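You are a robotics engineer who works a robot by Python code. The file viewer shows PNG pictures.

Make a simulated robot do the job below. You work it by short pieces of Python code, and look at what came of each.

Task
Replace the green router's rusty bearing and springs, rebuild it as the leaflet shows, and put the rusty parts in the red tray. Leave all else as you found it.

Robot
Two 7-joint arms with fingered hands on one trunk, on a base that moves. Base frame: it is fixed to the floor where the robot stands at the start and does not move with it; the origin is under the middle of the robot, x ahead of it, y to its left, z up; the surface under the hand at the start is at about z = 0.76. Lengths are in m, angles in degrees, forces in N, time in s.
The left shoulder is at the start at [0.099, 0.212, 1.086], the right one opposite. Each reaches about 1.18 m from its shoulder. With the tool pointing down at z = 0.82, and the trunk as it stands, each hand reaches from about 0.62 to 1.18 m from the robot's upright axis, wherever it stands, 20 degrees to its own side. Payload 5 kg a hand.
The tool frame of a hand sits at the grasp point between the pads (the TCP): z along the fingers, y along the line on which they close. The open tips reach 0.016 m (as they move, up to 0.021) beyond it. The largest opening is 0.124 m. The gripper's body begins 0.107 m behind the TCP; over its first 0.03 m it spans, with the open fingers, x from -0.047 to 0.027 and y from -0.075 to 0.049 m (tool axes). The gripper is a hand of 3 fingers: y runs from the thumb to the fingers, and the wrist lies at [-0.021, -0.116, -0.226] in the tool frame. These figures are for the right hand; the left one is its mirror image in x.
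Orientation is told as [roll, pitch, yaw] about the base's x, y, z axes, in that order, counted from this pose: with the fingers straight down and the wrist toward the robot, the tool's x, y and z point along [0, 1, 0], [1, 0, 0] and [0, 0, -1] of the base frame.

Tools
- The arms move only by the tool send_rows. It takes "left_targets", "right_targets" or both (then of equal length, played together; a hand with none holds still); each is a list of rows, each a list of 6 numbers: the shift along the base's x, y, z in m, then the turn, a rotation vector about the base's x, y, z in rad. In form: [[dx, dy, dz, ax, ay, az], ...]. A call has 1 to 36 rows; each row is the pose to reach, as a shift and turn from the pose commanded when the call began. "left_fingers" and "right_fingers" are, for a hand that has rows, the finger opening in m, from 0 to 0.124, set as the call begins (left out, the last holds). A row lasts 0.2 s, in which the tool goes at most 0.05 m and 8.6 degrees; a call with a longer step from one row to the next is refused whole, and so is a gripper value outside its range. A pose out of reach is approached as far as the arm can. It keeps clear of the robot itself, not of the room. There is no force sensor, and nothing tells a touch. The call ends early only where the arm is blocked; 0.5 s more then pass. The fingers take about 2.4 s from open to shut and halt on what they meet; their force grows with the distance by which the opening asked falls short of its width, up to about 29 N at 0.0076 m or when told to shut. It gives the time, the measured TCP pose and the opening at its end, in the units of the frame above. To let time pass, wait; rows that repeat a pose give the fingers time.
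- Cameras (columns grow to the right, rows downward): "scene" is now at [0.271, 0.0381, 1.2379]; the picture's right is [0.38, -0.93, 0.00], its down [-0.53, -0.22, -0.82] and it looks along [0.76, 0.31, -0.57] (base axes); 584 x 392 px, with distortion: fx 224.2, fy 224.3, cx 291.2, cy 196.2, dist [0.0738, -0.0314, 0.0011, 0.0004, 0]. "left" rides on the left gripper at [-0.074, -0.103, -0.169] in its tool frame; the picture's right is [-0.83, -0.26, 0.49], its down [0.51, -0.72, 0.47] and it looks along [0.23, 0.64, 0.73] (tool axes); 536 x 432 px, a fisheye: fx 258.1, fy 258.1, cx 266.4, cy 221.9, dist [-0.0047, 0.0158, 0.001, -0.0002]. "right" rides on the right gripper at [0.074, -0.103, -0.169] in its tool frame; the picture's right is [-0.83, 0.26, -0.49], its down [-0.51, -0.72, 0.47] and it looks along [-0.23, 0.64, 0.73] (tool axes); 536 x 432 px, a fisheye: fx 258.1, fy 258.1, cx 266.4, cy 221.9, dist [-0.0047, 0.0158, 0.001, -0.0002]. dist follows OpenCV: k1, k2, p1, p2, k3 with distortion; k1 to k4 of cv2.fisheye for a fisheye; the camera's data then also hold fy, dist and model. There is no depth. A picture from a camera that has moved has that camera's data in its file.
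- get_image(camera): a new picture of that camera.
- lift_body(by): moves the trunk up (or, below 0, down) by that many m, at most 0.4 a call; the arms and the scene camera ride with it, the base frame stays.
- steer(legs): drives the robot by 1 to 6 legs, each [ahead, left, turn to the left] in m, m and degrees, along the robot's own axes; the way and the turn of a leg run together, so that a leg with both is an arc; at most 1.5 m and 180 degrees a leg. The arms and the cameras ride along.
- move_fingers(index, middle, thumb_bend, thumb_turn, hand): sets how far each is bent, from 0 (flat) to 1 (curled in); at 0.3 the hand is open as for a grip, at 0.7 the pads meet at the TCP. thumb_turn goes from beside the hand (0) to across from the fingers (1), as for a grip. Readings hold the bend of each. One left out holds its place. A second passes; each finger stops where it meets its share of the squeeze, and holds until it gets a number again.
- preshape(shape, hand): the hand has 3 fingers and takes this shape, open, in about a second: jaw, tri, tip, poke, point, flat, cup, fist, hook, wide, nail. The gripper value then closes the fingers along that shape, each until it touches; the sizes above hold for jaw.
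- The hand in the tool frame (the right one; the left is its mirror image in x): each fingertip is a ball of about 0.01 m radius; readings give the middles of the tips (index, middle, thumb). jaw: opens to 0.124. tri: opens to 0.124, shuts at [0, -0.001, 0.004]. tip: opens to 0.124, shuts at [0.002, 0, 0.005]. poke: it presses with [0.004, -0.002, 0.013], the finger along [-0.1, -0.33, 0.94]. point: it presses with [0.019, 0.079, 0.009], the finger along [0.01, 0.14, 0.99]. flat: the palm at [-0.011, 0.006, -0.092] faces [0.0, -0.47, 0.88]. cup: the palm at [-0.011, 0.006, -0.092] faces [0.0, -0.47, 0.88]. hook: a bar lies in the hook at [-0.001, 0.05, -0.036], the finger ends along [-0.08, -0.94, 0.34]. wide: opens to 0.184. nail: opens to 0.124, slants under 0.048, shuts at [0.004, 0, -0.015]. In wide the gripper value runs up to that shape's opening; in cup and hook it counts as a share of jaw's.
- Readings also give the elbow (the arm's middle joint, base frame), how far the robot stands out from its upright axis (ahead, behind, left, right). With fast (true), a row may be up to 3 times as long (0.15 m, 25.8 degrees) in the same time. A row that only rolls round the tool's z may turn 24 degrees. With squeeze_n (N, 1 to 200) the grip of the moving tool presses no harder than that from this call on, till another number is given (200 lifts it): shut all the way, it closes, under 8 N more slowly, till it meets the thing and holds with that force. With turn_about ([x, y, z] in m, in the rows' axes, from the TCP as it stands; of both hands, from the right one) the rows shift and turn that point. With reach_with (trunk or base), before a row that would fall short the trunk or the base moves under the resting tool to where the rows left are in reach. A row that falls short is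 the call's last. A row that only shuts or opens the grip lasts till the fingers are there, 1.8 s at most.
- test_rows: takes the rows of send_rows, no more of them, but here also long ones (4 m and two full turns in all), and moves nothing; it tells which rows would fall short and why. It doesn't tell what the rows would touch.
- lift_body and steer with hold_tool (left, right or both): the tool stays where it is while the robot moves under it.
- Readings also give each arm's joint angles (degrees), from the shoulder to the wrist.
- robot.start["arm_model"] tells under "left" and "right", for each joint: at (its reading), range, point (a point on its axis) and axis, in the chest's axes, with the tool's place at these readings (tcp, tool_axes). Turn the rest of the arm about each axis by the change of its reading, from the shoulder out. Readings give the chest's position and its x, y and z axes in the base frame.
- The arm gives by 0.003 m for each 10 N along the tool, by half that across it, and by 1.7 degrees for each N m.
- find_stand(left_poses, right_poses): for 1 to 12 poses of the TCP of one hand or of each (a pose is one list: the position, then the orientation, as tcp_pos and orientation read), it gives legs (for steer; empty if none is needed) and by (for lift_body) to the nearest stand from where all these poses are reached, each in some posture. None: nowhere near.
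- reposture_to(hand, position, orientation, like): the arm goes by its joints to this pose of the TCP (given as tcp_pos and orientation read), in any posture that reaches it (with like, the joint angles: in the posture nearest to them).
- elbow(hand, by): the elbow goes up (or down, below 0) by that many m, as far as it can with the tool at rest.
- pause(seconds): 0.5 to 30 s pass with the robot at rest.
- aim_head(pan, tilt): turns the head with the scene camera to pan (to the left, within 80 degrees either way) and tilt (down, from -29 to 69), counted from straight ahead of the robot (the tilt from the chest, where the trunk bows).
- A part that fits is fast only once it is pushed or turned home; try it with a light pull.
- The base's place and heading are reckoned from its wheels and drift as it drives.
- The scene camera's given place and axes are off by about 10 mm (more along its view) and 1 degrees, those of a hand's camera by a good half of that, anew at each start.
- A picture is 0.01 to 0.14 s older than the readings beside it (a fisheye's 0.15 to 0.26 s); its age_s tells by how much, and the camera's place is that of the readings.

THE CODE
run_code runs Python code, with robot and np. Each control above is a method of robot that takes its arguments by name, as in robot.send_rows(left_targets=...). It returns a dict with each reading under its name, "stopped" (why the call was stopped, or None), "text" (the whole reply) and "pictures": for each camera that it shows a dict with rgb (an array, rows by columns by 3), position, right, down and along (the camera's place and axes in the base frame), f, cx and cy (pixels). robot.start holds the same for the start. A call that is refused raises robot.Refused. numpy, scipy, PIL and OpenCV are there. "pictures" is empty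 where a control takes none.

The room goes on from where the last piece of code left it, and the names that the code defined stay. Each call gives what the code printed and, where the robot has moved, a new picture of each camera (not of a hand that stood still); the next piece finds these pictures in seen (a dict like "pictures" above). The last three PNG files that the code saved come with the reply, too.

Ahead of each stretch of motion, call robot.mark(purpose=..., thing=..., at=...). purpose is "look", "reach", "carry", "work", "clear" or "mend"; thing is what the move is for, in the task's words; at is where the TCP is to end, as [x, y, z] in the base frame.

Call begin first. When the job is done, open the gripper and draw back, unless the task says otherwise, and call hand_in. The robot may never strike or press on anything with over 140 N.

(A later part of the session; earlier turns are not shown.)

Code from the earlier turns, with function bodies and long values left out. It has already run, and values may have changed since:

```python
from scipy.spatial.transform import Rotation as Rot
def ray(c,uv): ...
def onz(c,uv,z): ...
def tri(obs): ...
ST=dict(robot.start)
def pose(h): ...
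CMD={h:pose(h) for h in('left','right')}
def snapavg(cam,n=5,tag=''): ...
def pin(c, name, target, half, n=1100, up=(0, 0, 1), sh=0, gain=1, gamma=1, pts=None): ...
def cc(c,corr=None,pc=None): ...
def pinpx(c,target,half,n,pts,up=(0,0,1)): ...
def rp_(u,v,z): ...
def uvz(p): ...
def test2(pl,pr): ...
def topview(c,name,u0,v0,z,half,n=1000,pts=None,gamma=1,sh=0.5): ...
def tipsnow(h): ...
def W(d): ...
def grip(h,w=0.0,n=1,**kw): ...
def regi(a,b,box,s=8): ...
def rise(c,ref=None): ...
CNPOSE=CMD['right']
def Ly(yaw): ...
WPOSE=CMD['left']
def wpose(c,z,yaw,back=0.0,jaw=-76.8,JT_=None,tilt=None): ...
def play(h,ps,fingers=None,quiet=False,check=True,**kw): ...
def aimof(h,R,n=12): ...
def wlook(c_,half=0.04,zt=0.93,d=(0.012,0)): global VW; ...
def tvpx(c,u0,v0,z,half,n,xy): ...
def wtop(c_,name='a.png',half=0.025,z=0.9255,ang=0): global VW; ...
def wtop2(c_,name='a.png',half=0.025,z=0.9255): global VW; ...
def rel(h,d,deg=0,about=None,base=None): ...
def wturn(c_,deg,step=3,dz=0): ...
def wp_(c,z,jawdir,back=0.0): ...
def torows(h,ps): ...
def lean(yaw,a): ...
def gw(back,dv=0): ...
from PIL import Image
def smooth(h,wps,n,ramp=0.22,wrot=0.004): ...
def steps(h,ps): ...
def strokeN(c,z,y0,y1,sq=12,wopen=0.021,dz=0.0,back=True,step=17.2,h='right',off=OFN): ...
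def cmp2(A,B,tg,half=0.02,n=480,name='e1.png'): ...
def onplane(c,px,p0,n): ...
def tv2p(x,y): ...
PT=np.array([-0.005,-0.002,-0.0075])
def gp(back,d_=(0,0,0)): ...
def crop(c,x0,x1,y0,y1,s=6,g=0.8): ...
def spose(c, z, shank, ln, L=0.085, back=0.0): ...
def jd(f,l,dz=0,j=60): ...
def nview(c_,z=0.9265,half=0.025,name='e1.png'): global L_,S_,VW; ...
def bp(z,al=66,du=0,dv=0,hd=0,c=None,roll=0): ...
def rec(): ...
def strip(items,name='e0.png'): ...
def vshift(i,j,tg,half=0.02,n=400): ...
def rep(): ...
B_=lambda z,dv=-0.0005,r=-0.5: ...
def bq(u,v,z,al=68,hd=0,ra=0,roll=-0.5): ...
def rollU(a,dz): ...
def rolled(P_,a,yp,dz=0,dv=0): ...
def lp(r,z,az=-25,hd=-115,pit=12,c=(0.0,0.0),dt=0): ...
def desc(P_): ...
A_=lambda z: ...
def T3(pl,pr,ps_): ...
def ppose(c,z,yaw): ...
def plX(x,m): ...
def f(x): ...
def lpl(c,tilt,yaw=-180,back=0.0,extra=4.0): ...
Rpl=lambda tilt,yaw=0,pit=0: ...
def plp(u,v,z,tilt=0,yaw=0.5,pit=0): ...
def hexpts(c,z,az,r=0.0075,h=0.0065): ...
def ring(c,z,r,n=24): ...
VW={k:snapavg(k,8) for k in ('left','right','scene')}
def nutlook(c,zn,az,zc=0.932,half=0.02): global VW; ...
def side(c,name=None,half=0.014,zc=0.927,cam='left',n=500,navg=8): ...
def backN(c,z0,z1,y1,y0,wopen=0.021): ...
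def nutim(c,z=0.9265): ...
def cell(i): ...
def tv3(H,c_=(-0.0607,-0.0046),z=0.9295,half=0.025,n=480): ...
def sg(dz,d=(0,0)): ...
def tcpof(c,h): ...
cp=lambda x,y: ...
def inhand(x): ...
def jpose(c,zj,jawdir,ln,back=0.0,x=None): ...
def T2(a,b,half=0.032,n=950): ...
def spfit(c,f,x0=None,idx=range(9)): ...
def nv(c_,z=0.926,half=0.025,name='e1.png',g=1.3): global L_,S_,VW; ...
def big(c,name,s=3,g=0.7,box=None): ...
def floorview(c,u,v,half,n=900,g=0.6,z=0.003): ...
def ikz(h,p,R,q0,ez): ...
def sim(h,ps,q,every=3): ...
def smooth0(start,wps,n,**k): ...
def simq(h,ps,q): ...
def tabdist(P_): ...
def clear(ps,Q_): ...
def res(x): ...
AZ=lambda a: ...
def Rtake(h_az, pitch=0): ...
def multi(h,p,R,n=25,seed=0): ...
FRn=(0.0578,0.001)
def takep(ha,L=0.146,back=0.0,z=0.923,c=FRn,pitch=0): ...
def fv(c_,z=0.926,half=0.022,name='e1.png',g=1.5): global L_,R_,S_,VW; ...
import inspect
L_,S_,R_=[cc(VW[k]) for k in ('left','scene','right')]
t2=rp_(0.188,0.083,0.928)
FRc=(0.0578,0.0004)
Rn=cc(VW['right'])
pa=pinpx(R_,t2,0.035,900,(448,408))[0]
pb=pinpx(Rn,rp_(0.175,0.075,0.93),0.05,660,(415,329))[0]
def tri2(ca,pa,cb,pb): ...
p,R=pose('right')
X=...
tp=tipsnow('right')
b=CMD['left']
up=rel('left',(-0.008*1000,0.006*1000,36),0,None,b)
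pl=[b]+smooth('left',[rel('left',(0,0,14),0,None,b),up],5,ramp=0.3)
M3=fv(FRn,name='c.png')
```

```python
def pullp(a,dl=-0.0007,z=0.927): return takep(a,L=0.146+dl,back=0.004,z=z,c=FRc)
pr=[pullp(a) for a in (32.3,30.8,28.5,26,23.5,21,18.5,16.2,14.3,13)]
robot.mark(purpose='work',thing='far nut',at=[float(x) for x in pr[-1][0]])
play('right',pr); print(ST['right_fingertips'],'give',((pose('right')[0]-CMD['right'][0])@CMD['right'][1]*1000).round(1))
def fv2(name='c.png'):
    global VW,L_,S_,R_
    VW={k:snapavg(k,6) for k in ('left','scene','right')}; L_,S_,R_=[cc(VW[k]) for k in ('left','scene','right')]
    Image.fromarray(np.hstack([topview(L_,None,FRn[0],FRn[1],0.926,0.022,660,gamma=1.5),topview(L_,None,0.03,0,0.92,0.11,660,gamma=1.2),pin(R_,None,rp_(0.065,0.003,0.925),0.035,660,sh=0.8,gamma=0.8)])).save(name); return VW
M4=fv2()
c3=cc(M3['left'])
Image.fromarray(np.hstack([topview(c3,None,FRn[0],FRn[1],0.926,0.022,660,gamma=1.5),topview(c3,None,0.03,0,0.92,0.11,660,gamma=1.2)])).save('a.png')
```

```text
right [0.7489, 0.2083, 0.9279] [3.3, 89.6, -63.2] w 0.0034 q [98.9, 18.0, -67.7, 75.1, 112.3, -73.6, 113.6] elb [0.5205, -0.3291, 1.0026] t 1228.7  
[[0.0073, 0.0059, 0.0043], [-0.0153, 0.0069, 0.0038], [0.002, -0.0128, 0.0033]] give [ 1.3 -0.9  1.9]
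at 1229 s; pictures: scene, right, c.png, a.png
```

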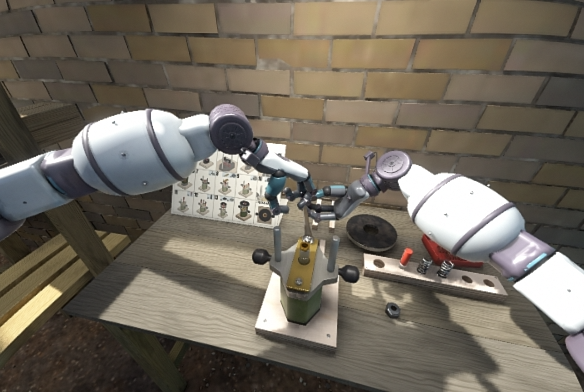

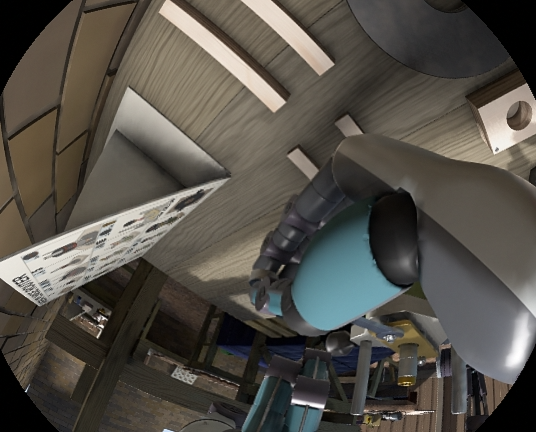

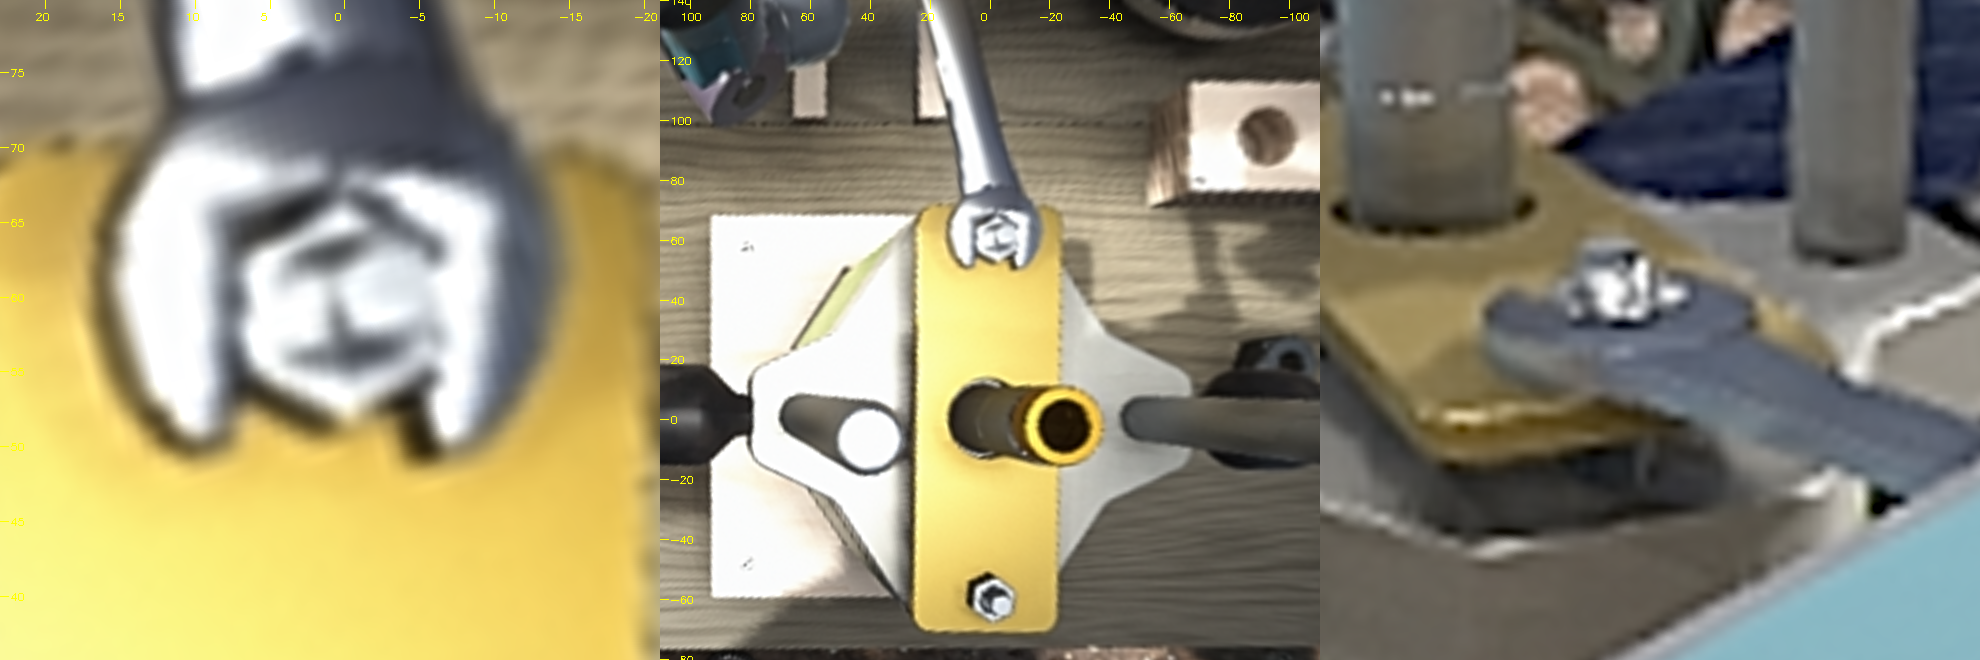

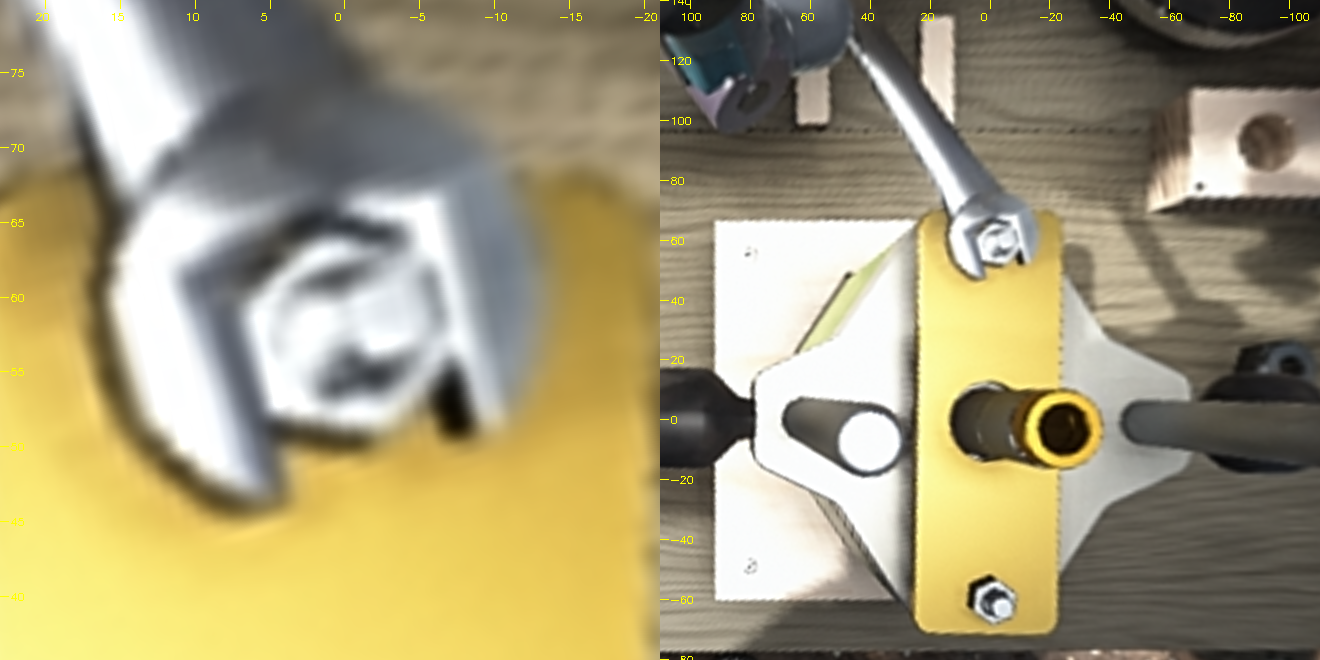

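```python
pr=[pullp(a) for a in (12.2,10.8,9.2,7.6,6.4,6.0)]
play('right',pr); print(ST['right_fingertips'],'give',((pose('right')[0]-CMD['right'][0])@CMD['right'][1]*1000).round(1),np.degrees(Rot.from_matrix(pose('right')[1]@CMD['right'][1].T).as_rotvec()).round(1))
M5=fv2()
```

```text
right [0.7566, 0.1913, 0.9276] [58.5, 89.6, -15.0] w 0.0046 q [97.6, 22.0, -67.3, 80.9, 109.5, -67.8, 120.1] elb [0.5037, -0.3572, 0.9957] t 1230.2  
[[0.0073, 0.0059, 0.0043], [-0.0153, 0.0069, 0.0038], [0.0021, -0.0125, 0.0029]] give [ 3.  -0.6  1.3] [-0.1 -0.4 -0.1]
at 1230 s; pictures: scene, right, c.png
```

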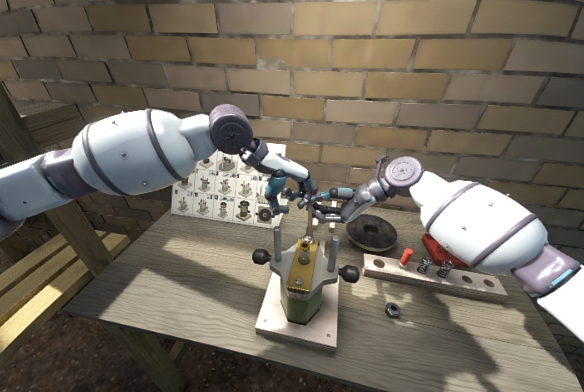

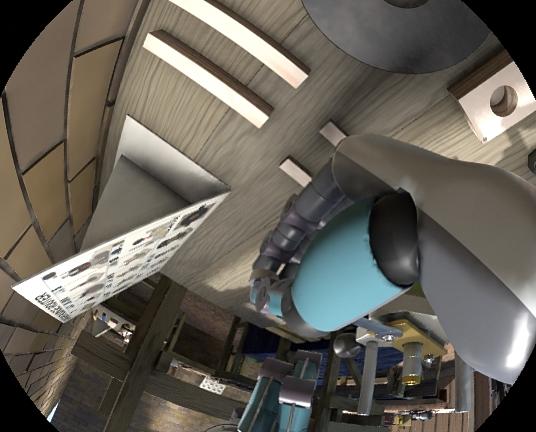

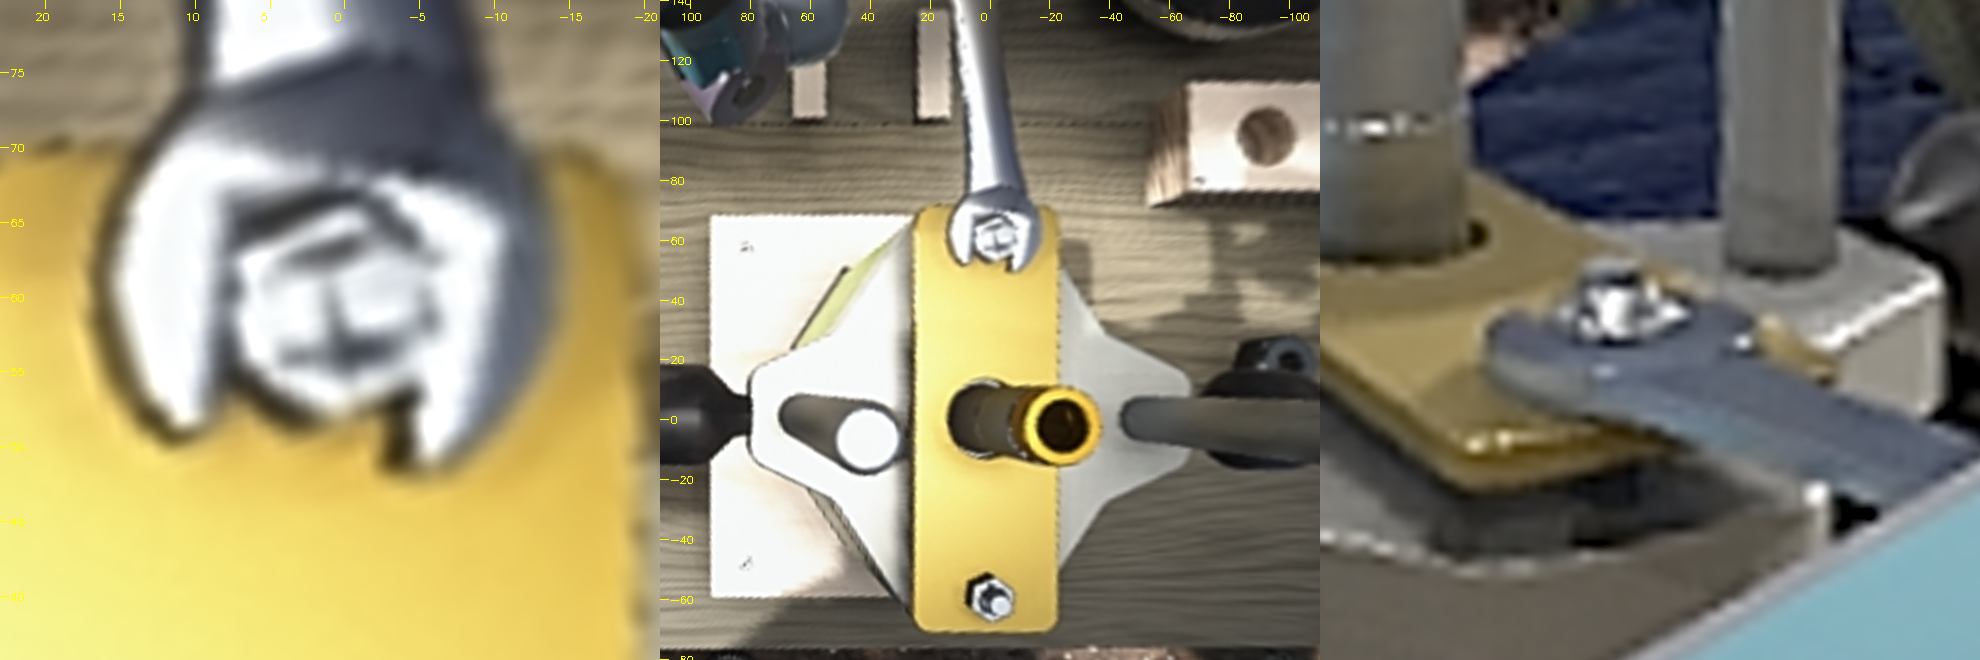

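```python
pr=[pullp(a,dl=-0.0002) for a in (5.2,3.8,2.2,0.6,-0.8,-1.7,-2.0)]
play('right',pr); print(ST['right_fingertips'],'give',((pose('right')[0]-CMD['right'][0])@CMD['right'][1]*1000).round(1),np.degrees(Rot.from_matrix(pose('right')[1]@CMD['right'][1].T).as_rotvec()).round(1))
M6=fv2()
```

```text
right [0.7598, 0.1702, 0.9274] [37.0, 89.7, -44.2] w 0.0 q [97.0, 26.4, -68.3, 87.1, 106.2, -61.1, 128.3] elb [0.4903, -0.392, 0.9978] t 1232.2  
[[0.0081, 0.0046, 0.0046], [-0.0155, 0.0047, 0.0042], [-0.0019, -0.0083, 0.0031]] give [ 1.4 -0.4  0.6] [-0.2 -0.2  0.2]
at 1232 s; pictures: scene, right, c.png
```

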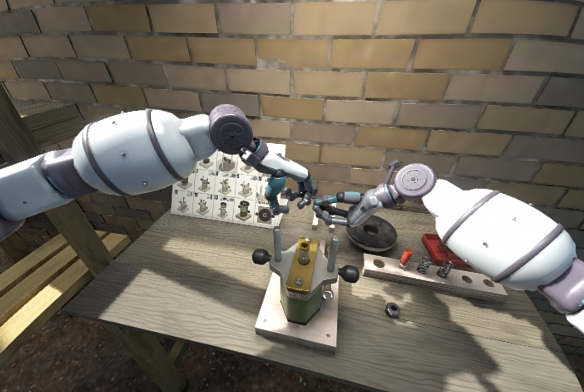

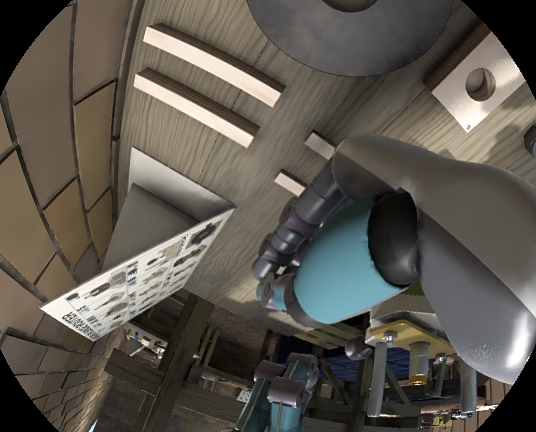

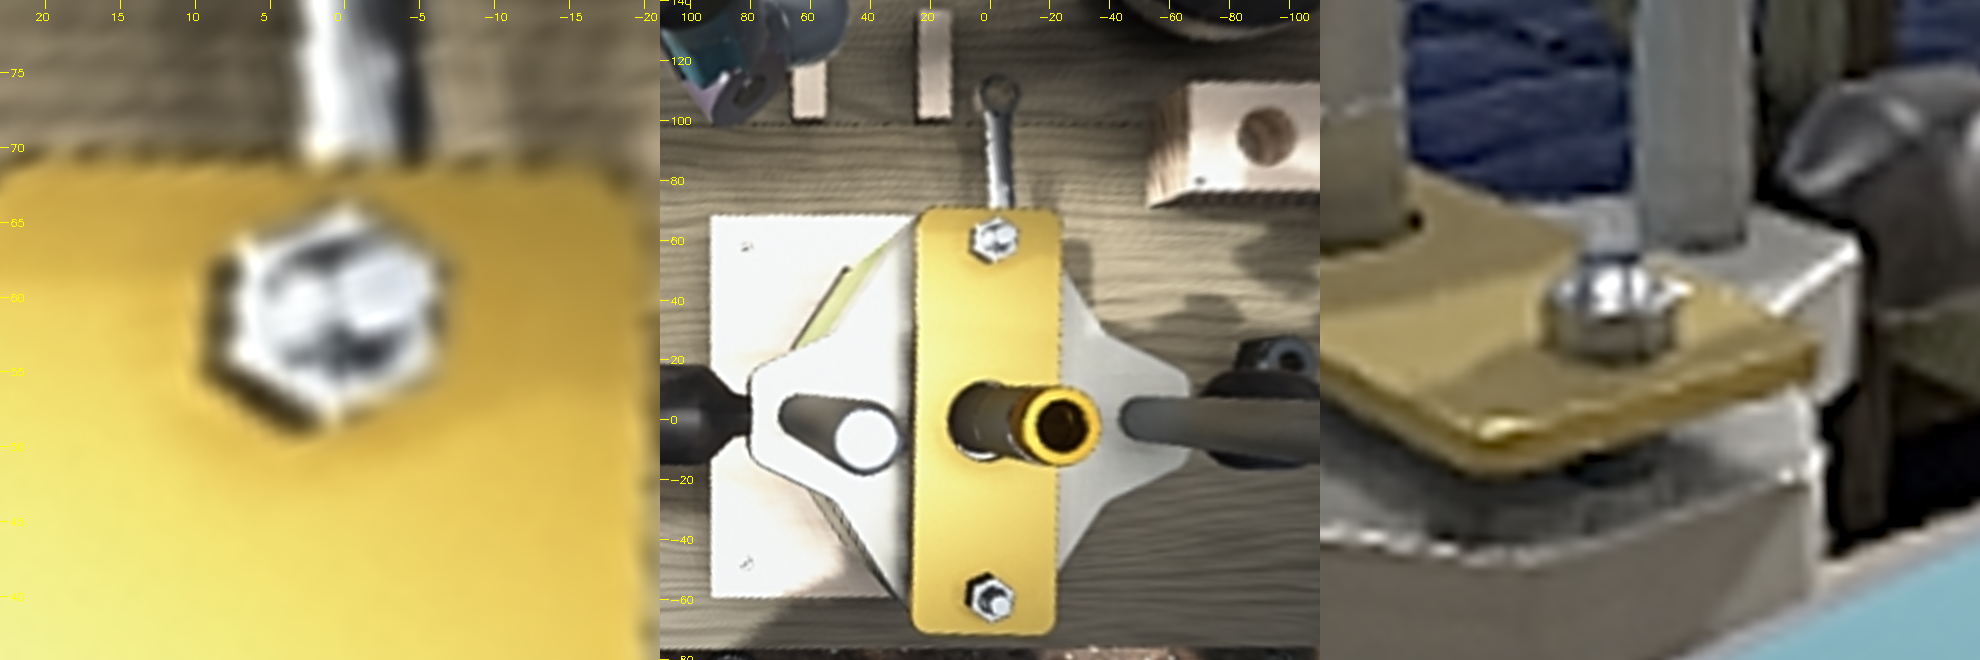

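```python
Image.fromarray(np.hstack([pin(L_,None,rp_(0.13,-0.05,0.775),0.13,950,sh=0.8,gamma=0.9),pin(S_,None,rp_(0.11,-0.05,0.78),0.13,950,sh=0.8,gamma=0.9)])).save('a.png')
Image.fromarray(np.hstack([pin(R_,None,rp_(0.17,-0.05,0.77),0.13,950,sh=0.8,gamma=0.9),topview(L_,None,0.14,-0.05,0.765,0.13,950)])).save('b.png')
```

```text
at 1232 s; pictures: a.png, b.png
```

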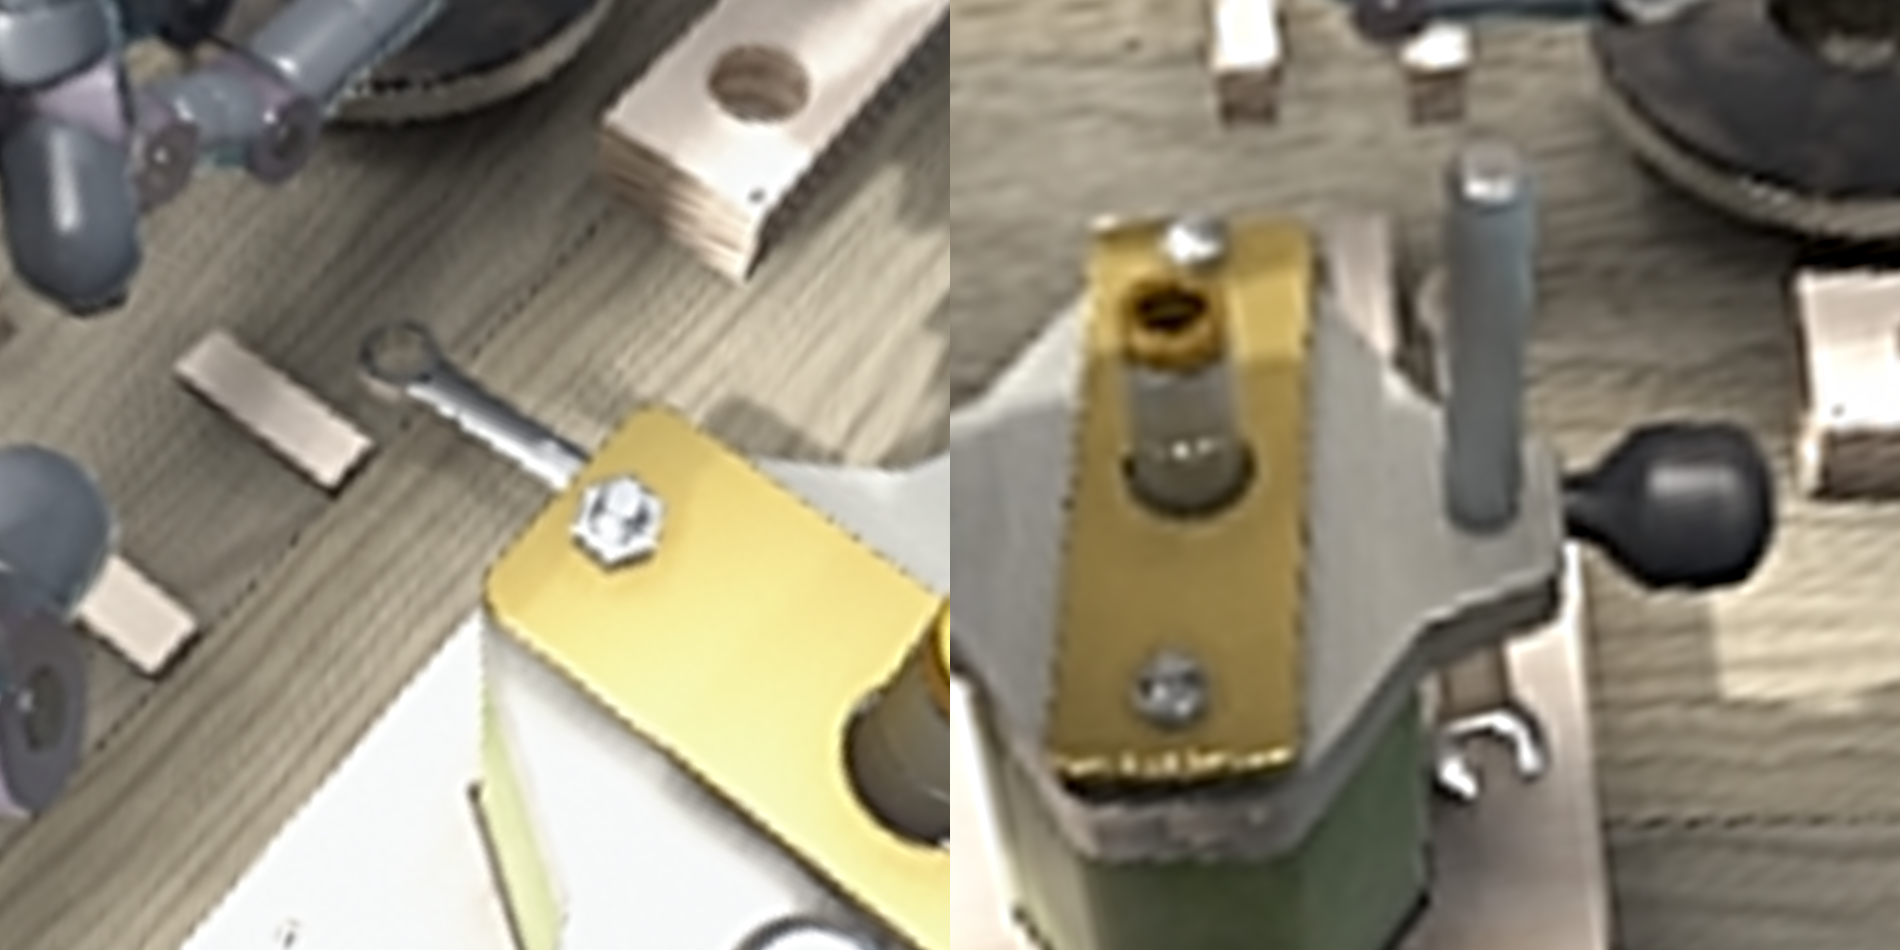

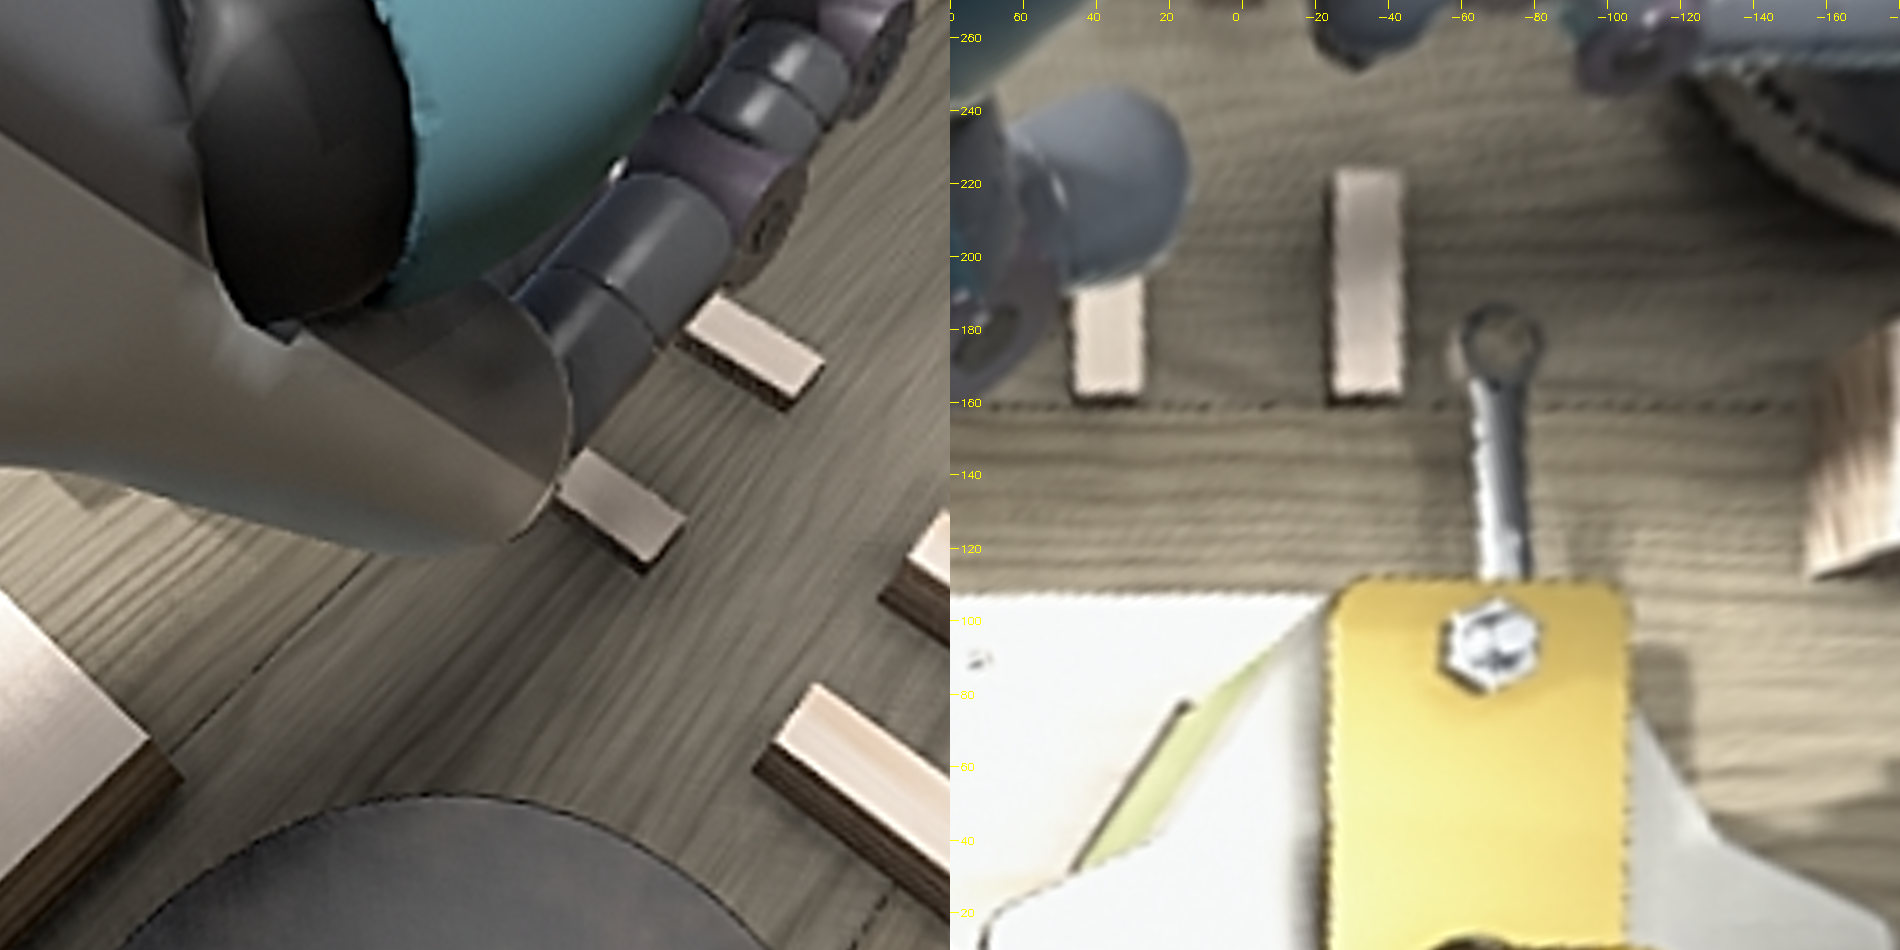

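```python
S8=cc(snapavg('scene',12)); L8=cc(snapavg('left',10))
Image.fromarray(np.hstack([topview(S8,None,0.025,-0.065,0.796,0.035,900,gamma=1.0,sh=1.0),topview(L8,None,0.14,-0.055,0.798,0.045,900,gamma=0.9,sh=1.0)])).save('a.png')
Image.fromarray(np.hstack([topview(S8,None,0.09,-0.06,0.796,0.11,900,gamma=1.0,sh=1.0),topview(L8,None,0.09,-0.06,0.798,0.11,900,gamma=0.9,sh=1.0)])).save('b.png')
pr_=pinpx(L_,rp_(0.13,-0.05,0.775),0.13,950,(400,349))[0]
for z in (0.77,0.78,0.79,0.80): print(z,uvz(onz(L_,pr_,z)).round(4))
```

```text
0.77 [ 0.1741 -0.0698  0.77  ]
0.78 [ 0.1698 -0.0654  0.78  ]
0.79 [ 0.1654 -0.061   0.79  ]
0.8 [ 0.1611 -0.0566  0.8   ]
at 1232 s; pictures: a.png, b.png
```

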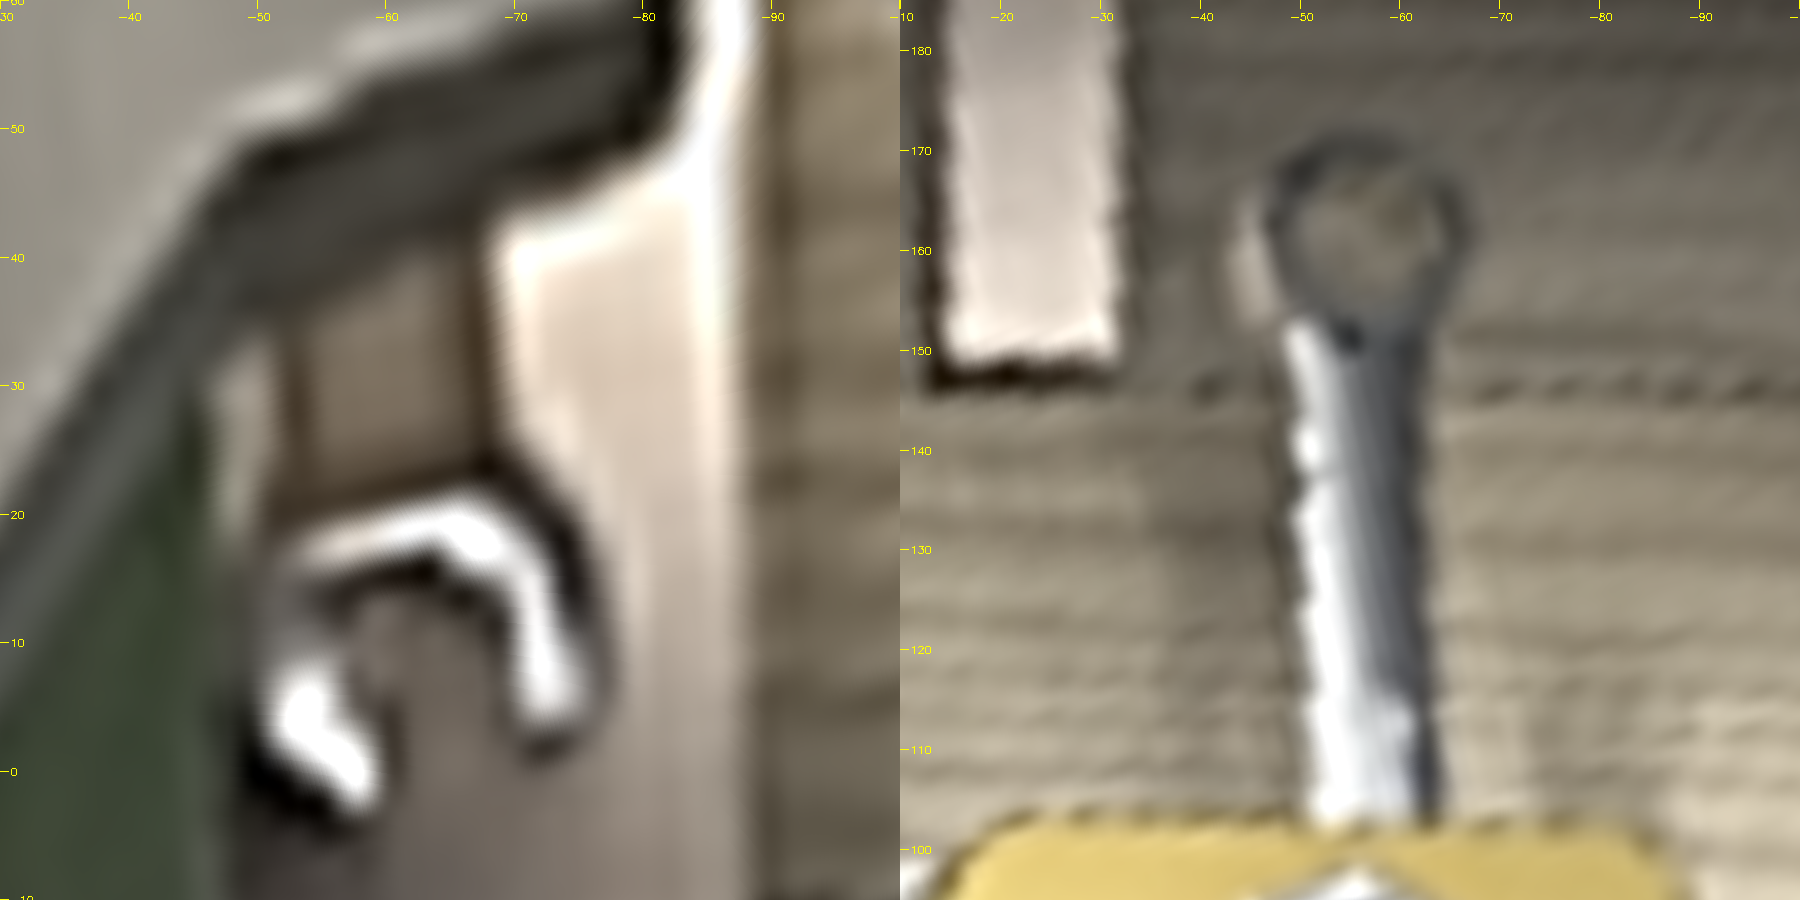

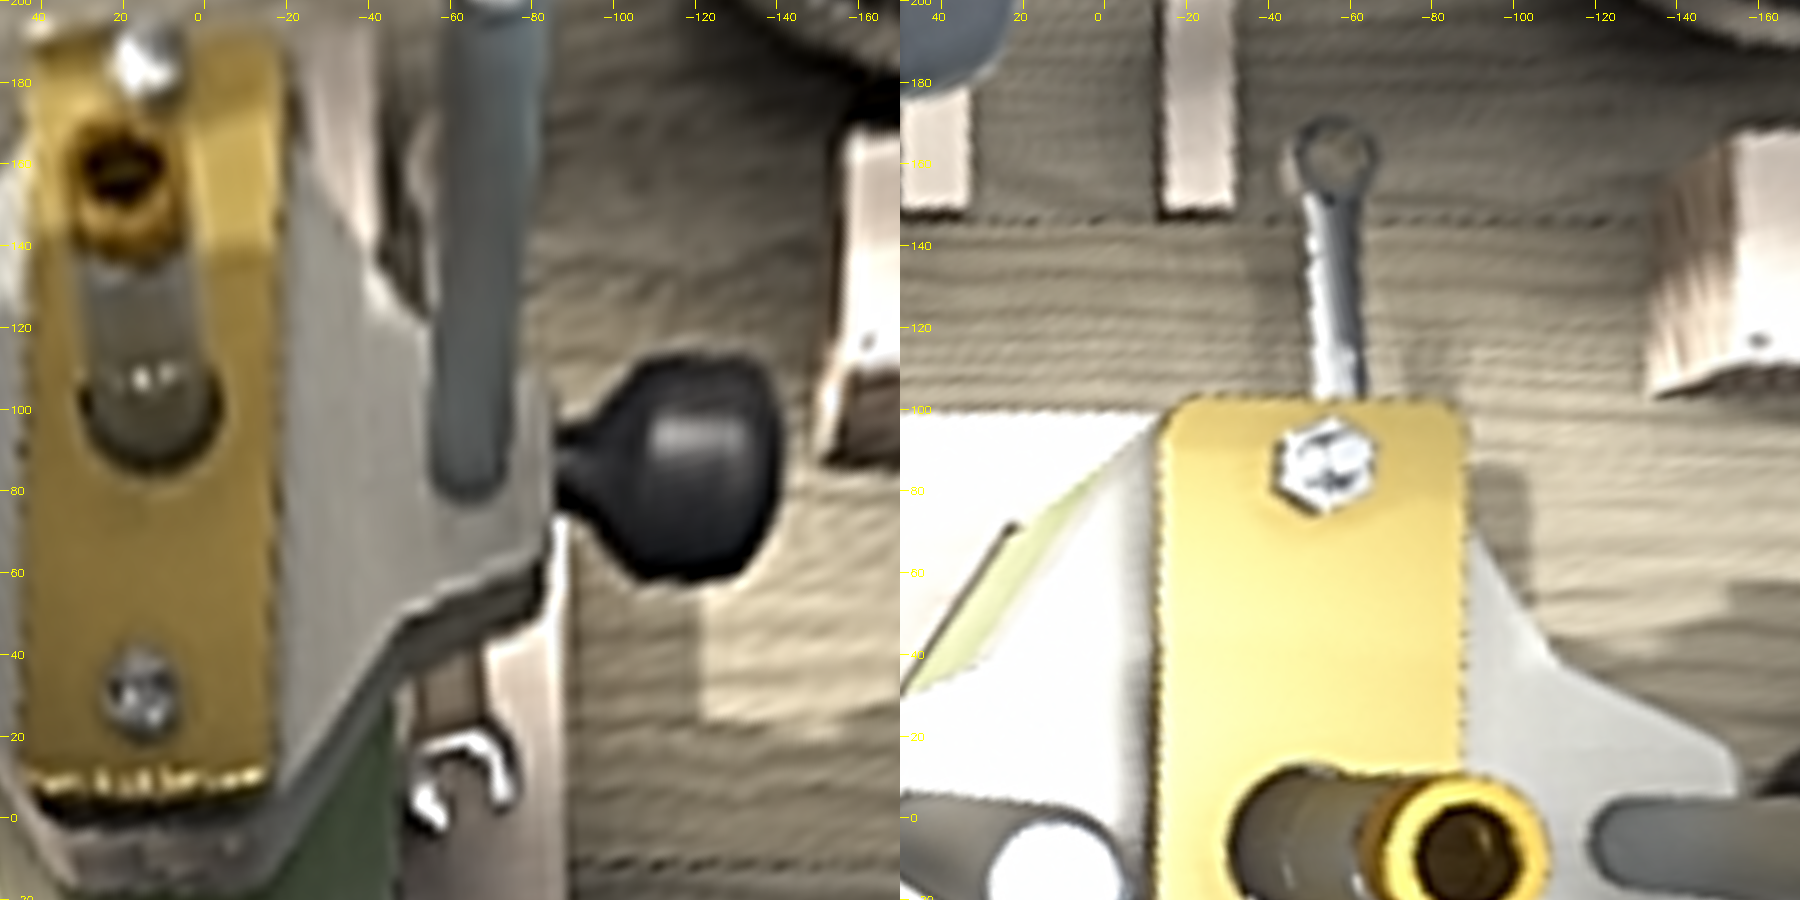

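```python
import re
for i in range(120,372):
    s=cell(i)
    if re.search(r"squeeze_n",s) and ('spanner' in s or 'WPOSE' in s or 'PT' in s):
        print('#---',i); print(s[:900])
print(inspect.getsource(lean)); print(PT, desc(WPOSE))
```

```text
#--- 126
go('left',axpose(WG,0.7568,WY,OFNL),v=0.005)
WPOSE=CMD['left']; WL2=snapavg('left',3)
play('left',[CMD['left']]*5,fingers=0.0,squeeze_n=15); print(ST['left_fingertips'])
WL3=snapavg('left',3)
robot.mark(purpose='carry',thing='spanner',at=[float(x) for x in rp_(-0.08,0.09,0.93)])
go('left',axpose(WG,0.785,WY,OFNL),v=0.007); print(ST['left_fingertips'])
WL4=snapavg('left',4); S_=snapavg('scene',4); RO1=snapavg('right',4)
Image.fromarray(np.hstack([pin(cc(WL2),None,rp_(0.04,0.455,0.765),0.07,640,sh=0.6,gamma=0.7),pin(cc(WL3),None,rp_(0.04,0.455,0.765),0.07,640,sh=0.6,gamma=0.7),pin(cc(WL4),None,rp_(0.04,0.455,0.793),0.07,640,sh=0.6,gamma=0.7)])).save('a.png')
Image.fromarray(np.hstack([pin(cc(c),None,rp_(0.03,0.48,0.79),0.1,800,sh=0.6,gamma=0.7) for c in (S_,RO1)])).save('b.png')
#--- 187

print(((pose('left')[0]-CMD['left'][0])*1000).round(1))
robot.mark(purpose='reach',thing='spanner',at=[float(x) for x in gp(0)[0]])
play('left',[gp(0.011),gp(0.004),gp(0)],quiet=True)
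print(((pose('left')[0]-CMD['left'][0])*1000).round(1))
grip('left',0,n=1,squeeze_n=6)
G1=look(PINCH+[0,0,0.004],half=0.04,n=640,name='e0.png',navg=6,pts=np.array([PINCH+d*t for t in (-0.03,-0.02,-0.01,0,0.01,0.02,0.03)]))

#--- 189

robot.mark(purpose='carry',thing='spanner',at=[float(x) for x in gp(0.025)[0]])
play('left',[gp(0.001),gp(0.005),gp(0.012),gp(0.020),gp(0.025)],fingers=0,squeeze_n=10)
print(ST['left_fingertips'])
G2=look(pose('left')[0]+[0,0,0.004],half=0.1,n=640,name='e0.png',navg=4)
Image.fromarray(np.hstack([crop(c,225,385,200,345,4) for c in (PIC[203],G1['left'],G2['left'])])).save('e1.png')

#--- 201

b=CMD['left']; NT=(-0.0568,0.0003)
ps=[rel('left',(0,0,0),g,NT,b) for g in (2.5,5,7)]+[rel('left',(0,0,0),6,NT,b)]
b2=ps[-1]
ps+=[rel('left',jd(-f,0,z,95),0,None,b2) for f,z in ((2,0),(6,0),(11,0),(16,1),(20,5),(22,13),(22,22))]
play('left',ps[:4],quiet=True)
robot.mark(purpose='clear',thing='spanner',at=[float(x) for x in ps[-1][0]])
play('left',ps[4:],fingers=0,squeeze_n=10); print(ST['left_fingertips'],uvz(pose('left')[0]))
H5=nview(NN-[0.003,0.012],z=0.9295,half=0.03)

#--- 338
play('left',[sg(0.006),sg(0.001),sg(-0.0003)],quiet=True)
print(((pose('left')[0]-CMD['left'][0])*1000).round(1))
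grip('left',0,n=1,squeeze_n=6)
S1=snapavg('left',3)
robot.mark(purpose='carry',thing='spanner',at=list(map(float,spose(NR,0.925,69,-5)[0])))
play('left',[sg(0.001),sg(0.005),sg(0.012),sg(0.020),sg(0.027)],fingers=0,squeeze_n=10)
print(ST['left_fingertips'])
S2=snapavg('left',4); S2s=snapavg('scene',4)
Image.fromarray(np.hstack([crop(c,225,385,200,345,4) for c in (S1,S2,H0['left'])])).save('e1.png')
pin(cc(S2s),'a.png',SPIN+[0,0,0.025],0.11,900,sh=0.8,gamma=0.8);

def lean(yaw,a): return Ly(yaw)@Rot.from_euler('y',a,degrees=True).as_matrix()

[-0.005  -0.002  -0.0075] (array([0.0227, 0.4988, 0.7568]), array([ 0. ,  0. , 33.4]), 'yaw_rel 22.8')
at 1232 s; pictures: none, as the robot has not moved
```

```python
SPIN=rp_(0.091,-0.0585,0.7945); RS=lean(-88,-14)
def sg(dz,d=(0,0)): return SPIN+W(np.array([d[0],d[1],dz]))-RS@PT,RS
print(desc(CNPOSE))
cnh=(CNPOSE[0]+[0,0,0.075],CNPOSE[1])
pr=smooth('right',[(rp_(0.185,-0.10,0.945),Rtake(-3,-25)),(rp_(0.10,-0.19,0.94),Rtake(-25,-62)),cnh],24,ramp=0.22,wrot=0.004)
pl=[CMD['left']]*5+smooth('left',[(rp_(0.125,-0.02,0.935),lean(-70,-12)),sg(0.07,(0.012,0)),sg(0.014)],19,ramp=0.25,wrot=0.003)
print(steps('left',pl),steps('right',pr))
sim('left',pl,ST['left_joint angles'],4); sim('right',pr,ST['right_joint angles'],3)
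for (p,R),(p2,R2) in list(zip(pl,pr))[::3]: print('camL',uvz(p+R@[-0.074,-0.103,-0.169]).round(3),'tcpL',uvz(p).round(3),'tcpR',uvz(p2).round(3))
test2(pl,pr)
```

```text
(array([ 0.0181, -0.2188,  0.7795]), array([ 0. ,  0. , 40.6]), 'yaw_rel 30.0')
(np.float64(0.017), np.float64(4.3)) (np.float64(0.037), np.float64(10.9))
[ 98.  65. -60. 118.  85. -63.  14.] 0.0 elb [-0.16  0.53  1.09] wr [0.09 0.18 1.17] tcp [0.12 0.05 0.95] yaw -49
[ 98.  65. -60. 118.  85. -63.  14.] 0.0 elb [-0.16  0.53  1.09] wr [0.09 0.18 1.17] tcp [0.12 0.05 0.95] yaw -49
[ 98.  60. -60. 113.  90. -65.   5.] 0.0 elb [-0.13  0.5   1.08] wr [0.11 0.15 1.17] tcp [0.13 0.02 0.95] yaw -57
[ 97.  52. -61. 106.  97. -69. -11.] 0.0 elb [-0.09  0.46  1.05] wr [0.15 0.1  1.14] tcp [ 0.12 -0.03  0.93] yaw -73
[ 95.  47. -63. 102. 100. -71. -23.] 0.0 elb [-0.08  0.42  1.02] wr [0.17 0.06 1.09] tcp [ 0.11 -0.06  0.87] yaw -85
[ 91.  46. -65. 101.  99. -69. -28.] 0.0 elb [-0.09  0.42  1.  ] wr [0.17 0.06 1.03] tcp [ 0.1  -0.06  0.82] yaw -88
[ 90.  47. -65. 101.  99. -68. -29.] 0.0 elb [-0.09  0.42  0.99] wr [0.17 0.06 1.01] tcp [ 0.09 -0.06  0.8 ] yaw -88
[ 97.  27. -69.  88. 106. -61. 129.] 0.0 elb [-0.16 -0.52  1.  ] wr [ 0.17 -0.24  1.05] tcp [ 0.2  -0.01  0.93] yaw -93
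[107.  32. -74.  92.  99. -73. 139.] 0.0 elb [-0.16 -0.55  1.07] wr [ 0.16 -0.26  1.13] tcp [ 0.19 -0.08  0.94] yaw -93
[119.  35. -83. 103.  91. -92. 165.] 0.0 elb [-0.17 -0.58  1.15] wr [ 0.1  -0.23  1.19] tcp [ 0.13 -0.17  0.94] yaw -109
[ 143.   32. -113.  111.   96.  -82.  164.] 0.0 elb [-0.17 -0.55  1.31] wr [ 0.05 -0.19  1.19] tcp [ 0.08 -0.2   0.94] yaw -96
[ 144.   36. -116.  120.   81.  -77.  141.] 0.0 elb [-0.2  -0.58  1.31] wr [-0.01 -0.2   1.17] tcp [ 0.06 -0.21  0.92] yaw -63
[ 145.   40. -120.  127.   66.  -67.  117.] 0.0 elb [-0.23 -0.61  1.3 ] wr [-0.06 -0.23  1.14] tcp [ 0.04 -0.21  0.91] yaw -31
[ 145.   44. -126.  130.   55.  -53.   91.] 0.0 elb [-0.25 -0.63  1.29] wr [-0.08 -0.27  1.11] tcp [ 0.02 -0.22  0.88] yaw 1
[ 147.   45. -131.  129.   51.  -38.   68.] 0.0 elb [-0.26 -0.63  1.3 ] wr [-0.07 -0.29  1.08] tcp [ 0.02 -0.22  0.86] yaw 26
[ 147.   44. -133.  128.   51.  -35.   64.] 0.0 elb [-0.26 -0.63  1.3 ] wr [-0.07 -0.3   1.08] tcp [ 0.02 -0.22  0.85] yaw 30
camL [0.019 0.098 1.133] tcpL [0.122 0.051 0.955] tcpR [ 0.203 -0.012  0.928]
camL [0.019 0.098 1.133] tcpL [0.122 0.051 0.955] tcpR [ 0.188 -0.085  0.944]
camL [0.022 0.094 1.133] tcpL [0.123 0.043 0.955] tcpR [ 0.129 -0.171  0.943]
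camL [0.041 0.074 1.126] tcpL [0.126 0.003 0.946] tcpR [ 0.084 -0.197  0.936]
camL [0.058 0.058 1.108] tcpL [ 0.123 -0.029  0.927] tcpR [ 0.057 -0.208  0.924]
camL [0.065 0.044 1.069] tcpL [ 0.113 -0.053  0.888] tcpR [ 0.036 -0.214  0.905]
camL [0.069 0.041 1.026] tcpL [ 0.104 -0.061  0.844] tcpR [ 0.023 -0.218  0.881]
camL [0.061 0.041 0.989] tcpL [ 0.096 -0.061  0.807] tcpR [ 0.018 -0.219  0.859]
24 every row is in reach
left fingertips at the last pose, as now bent (base frame): [[0.664, 0.077, 0.816], [0.684, 0.108, 0.853], [0.656, 0.121, 0.816]]
right fingertips at the last pose, as now bent (base frame): [[0.614, -0.062, 0.85], [0.629, -0.079, 0.851], [0.612, -0.077, 0.853]]
at 1232 s; pictures: scene
```

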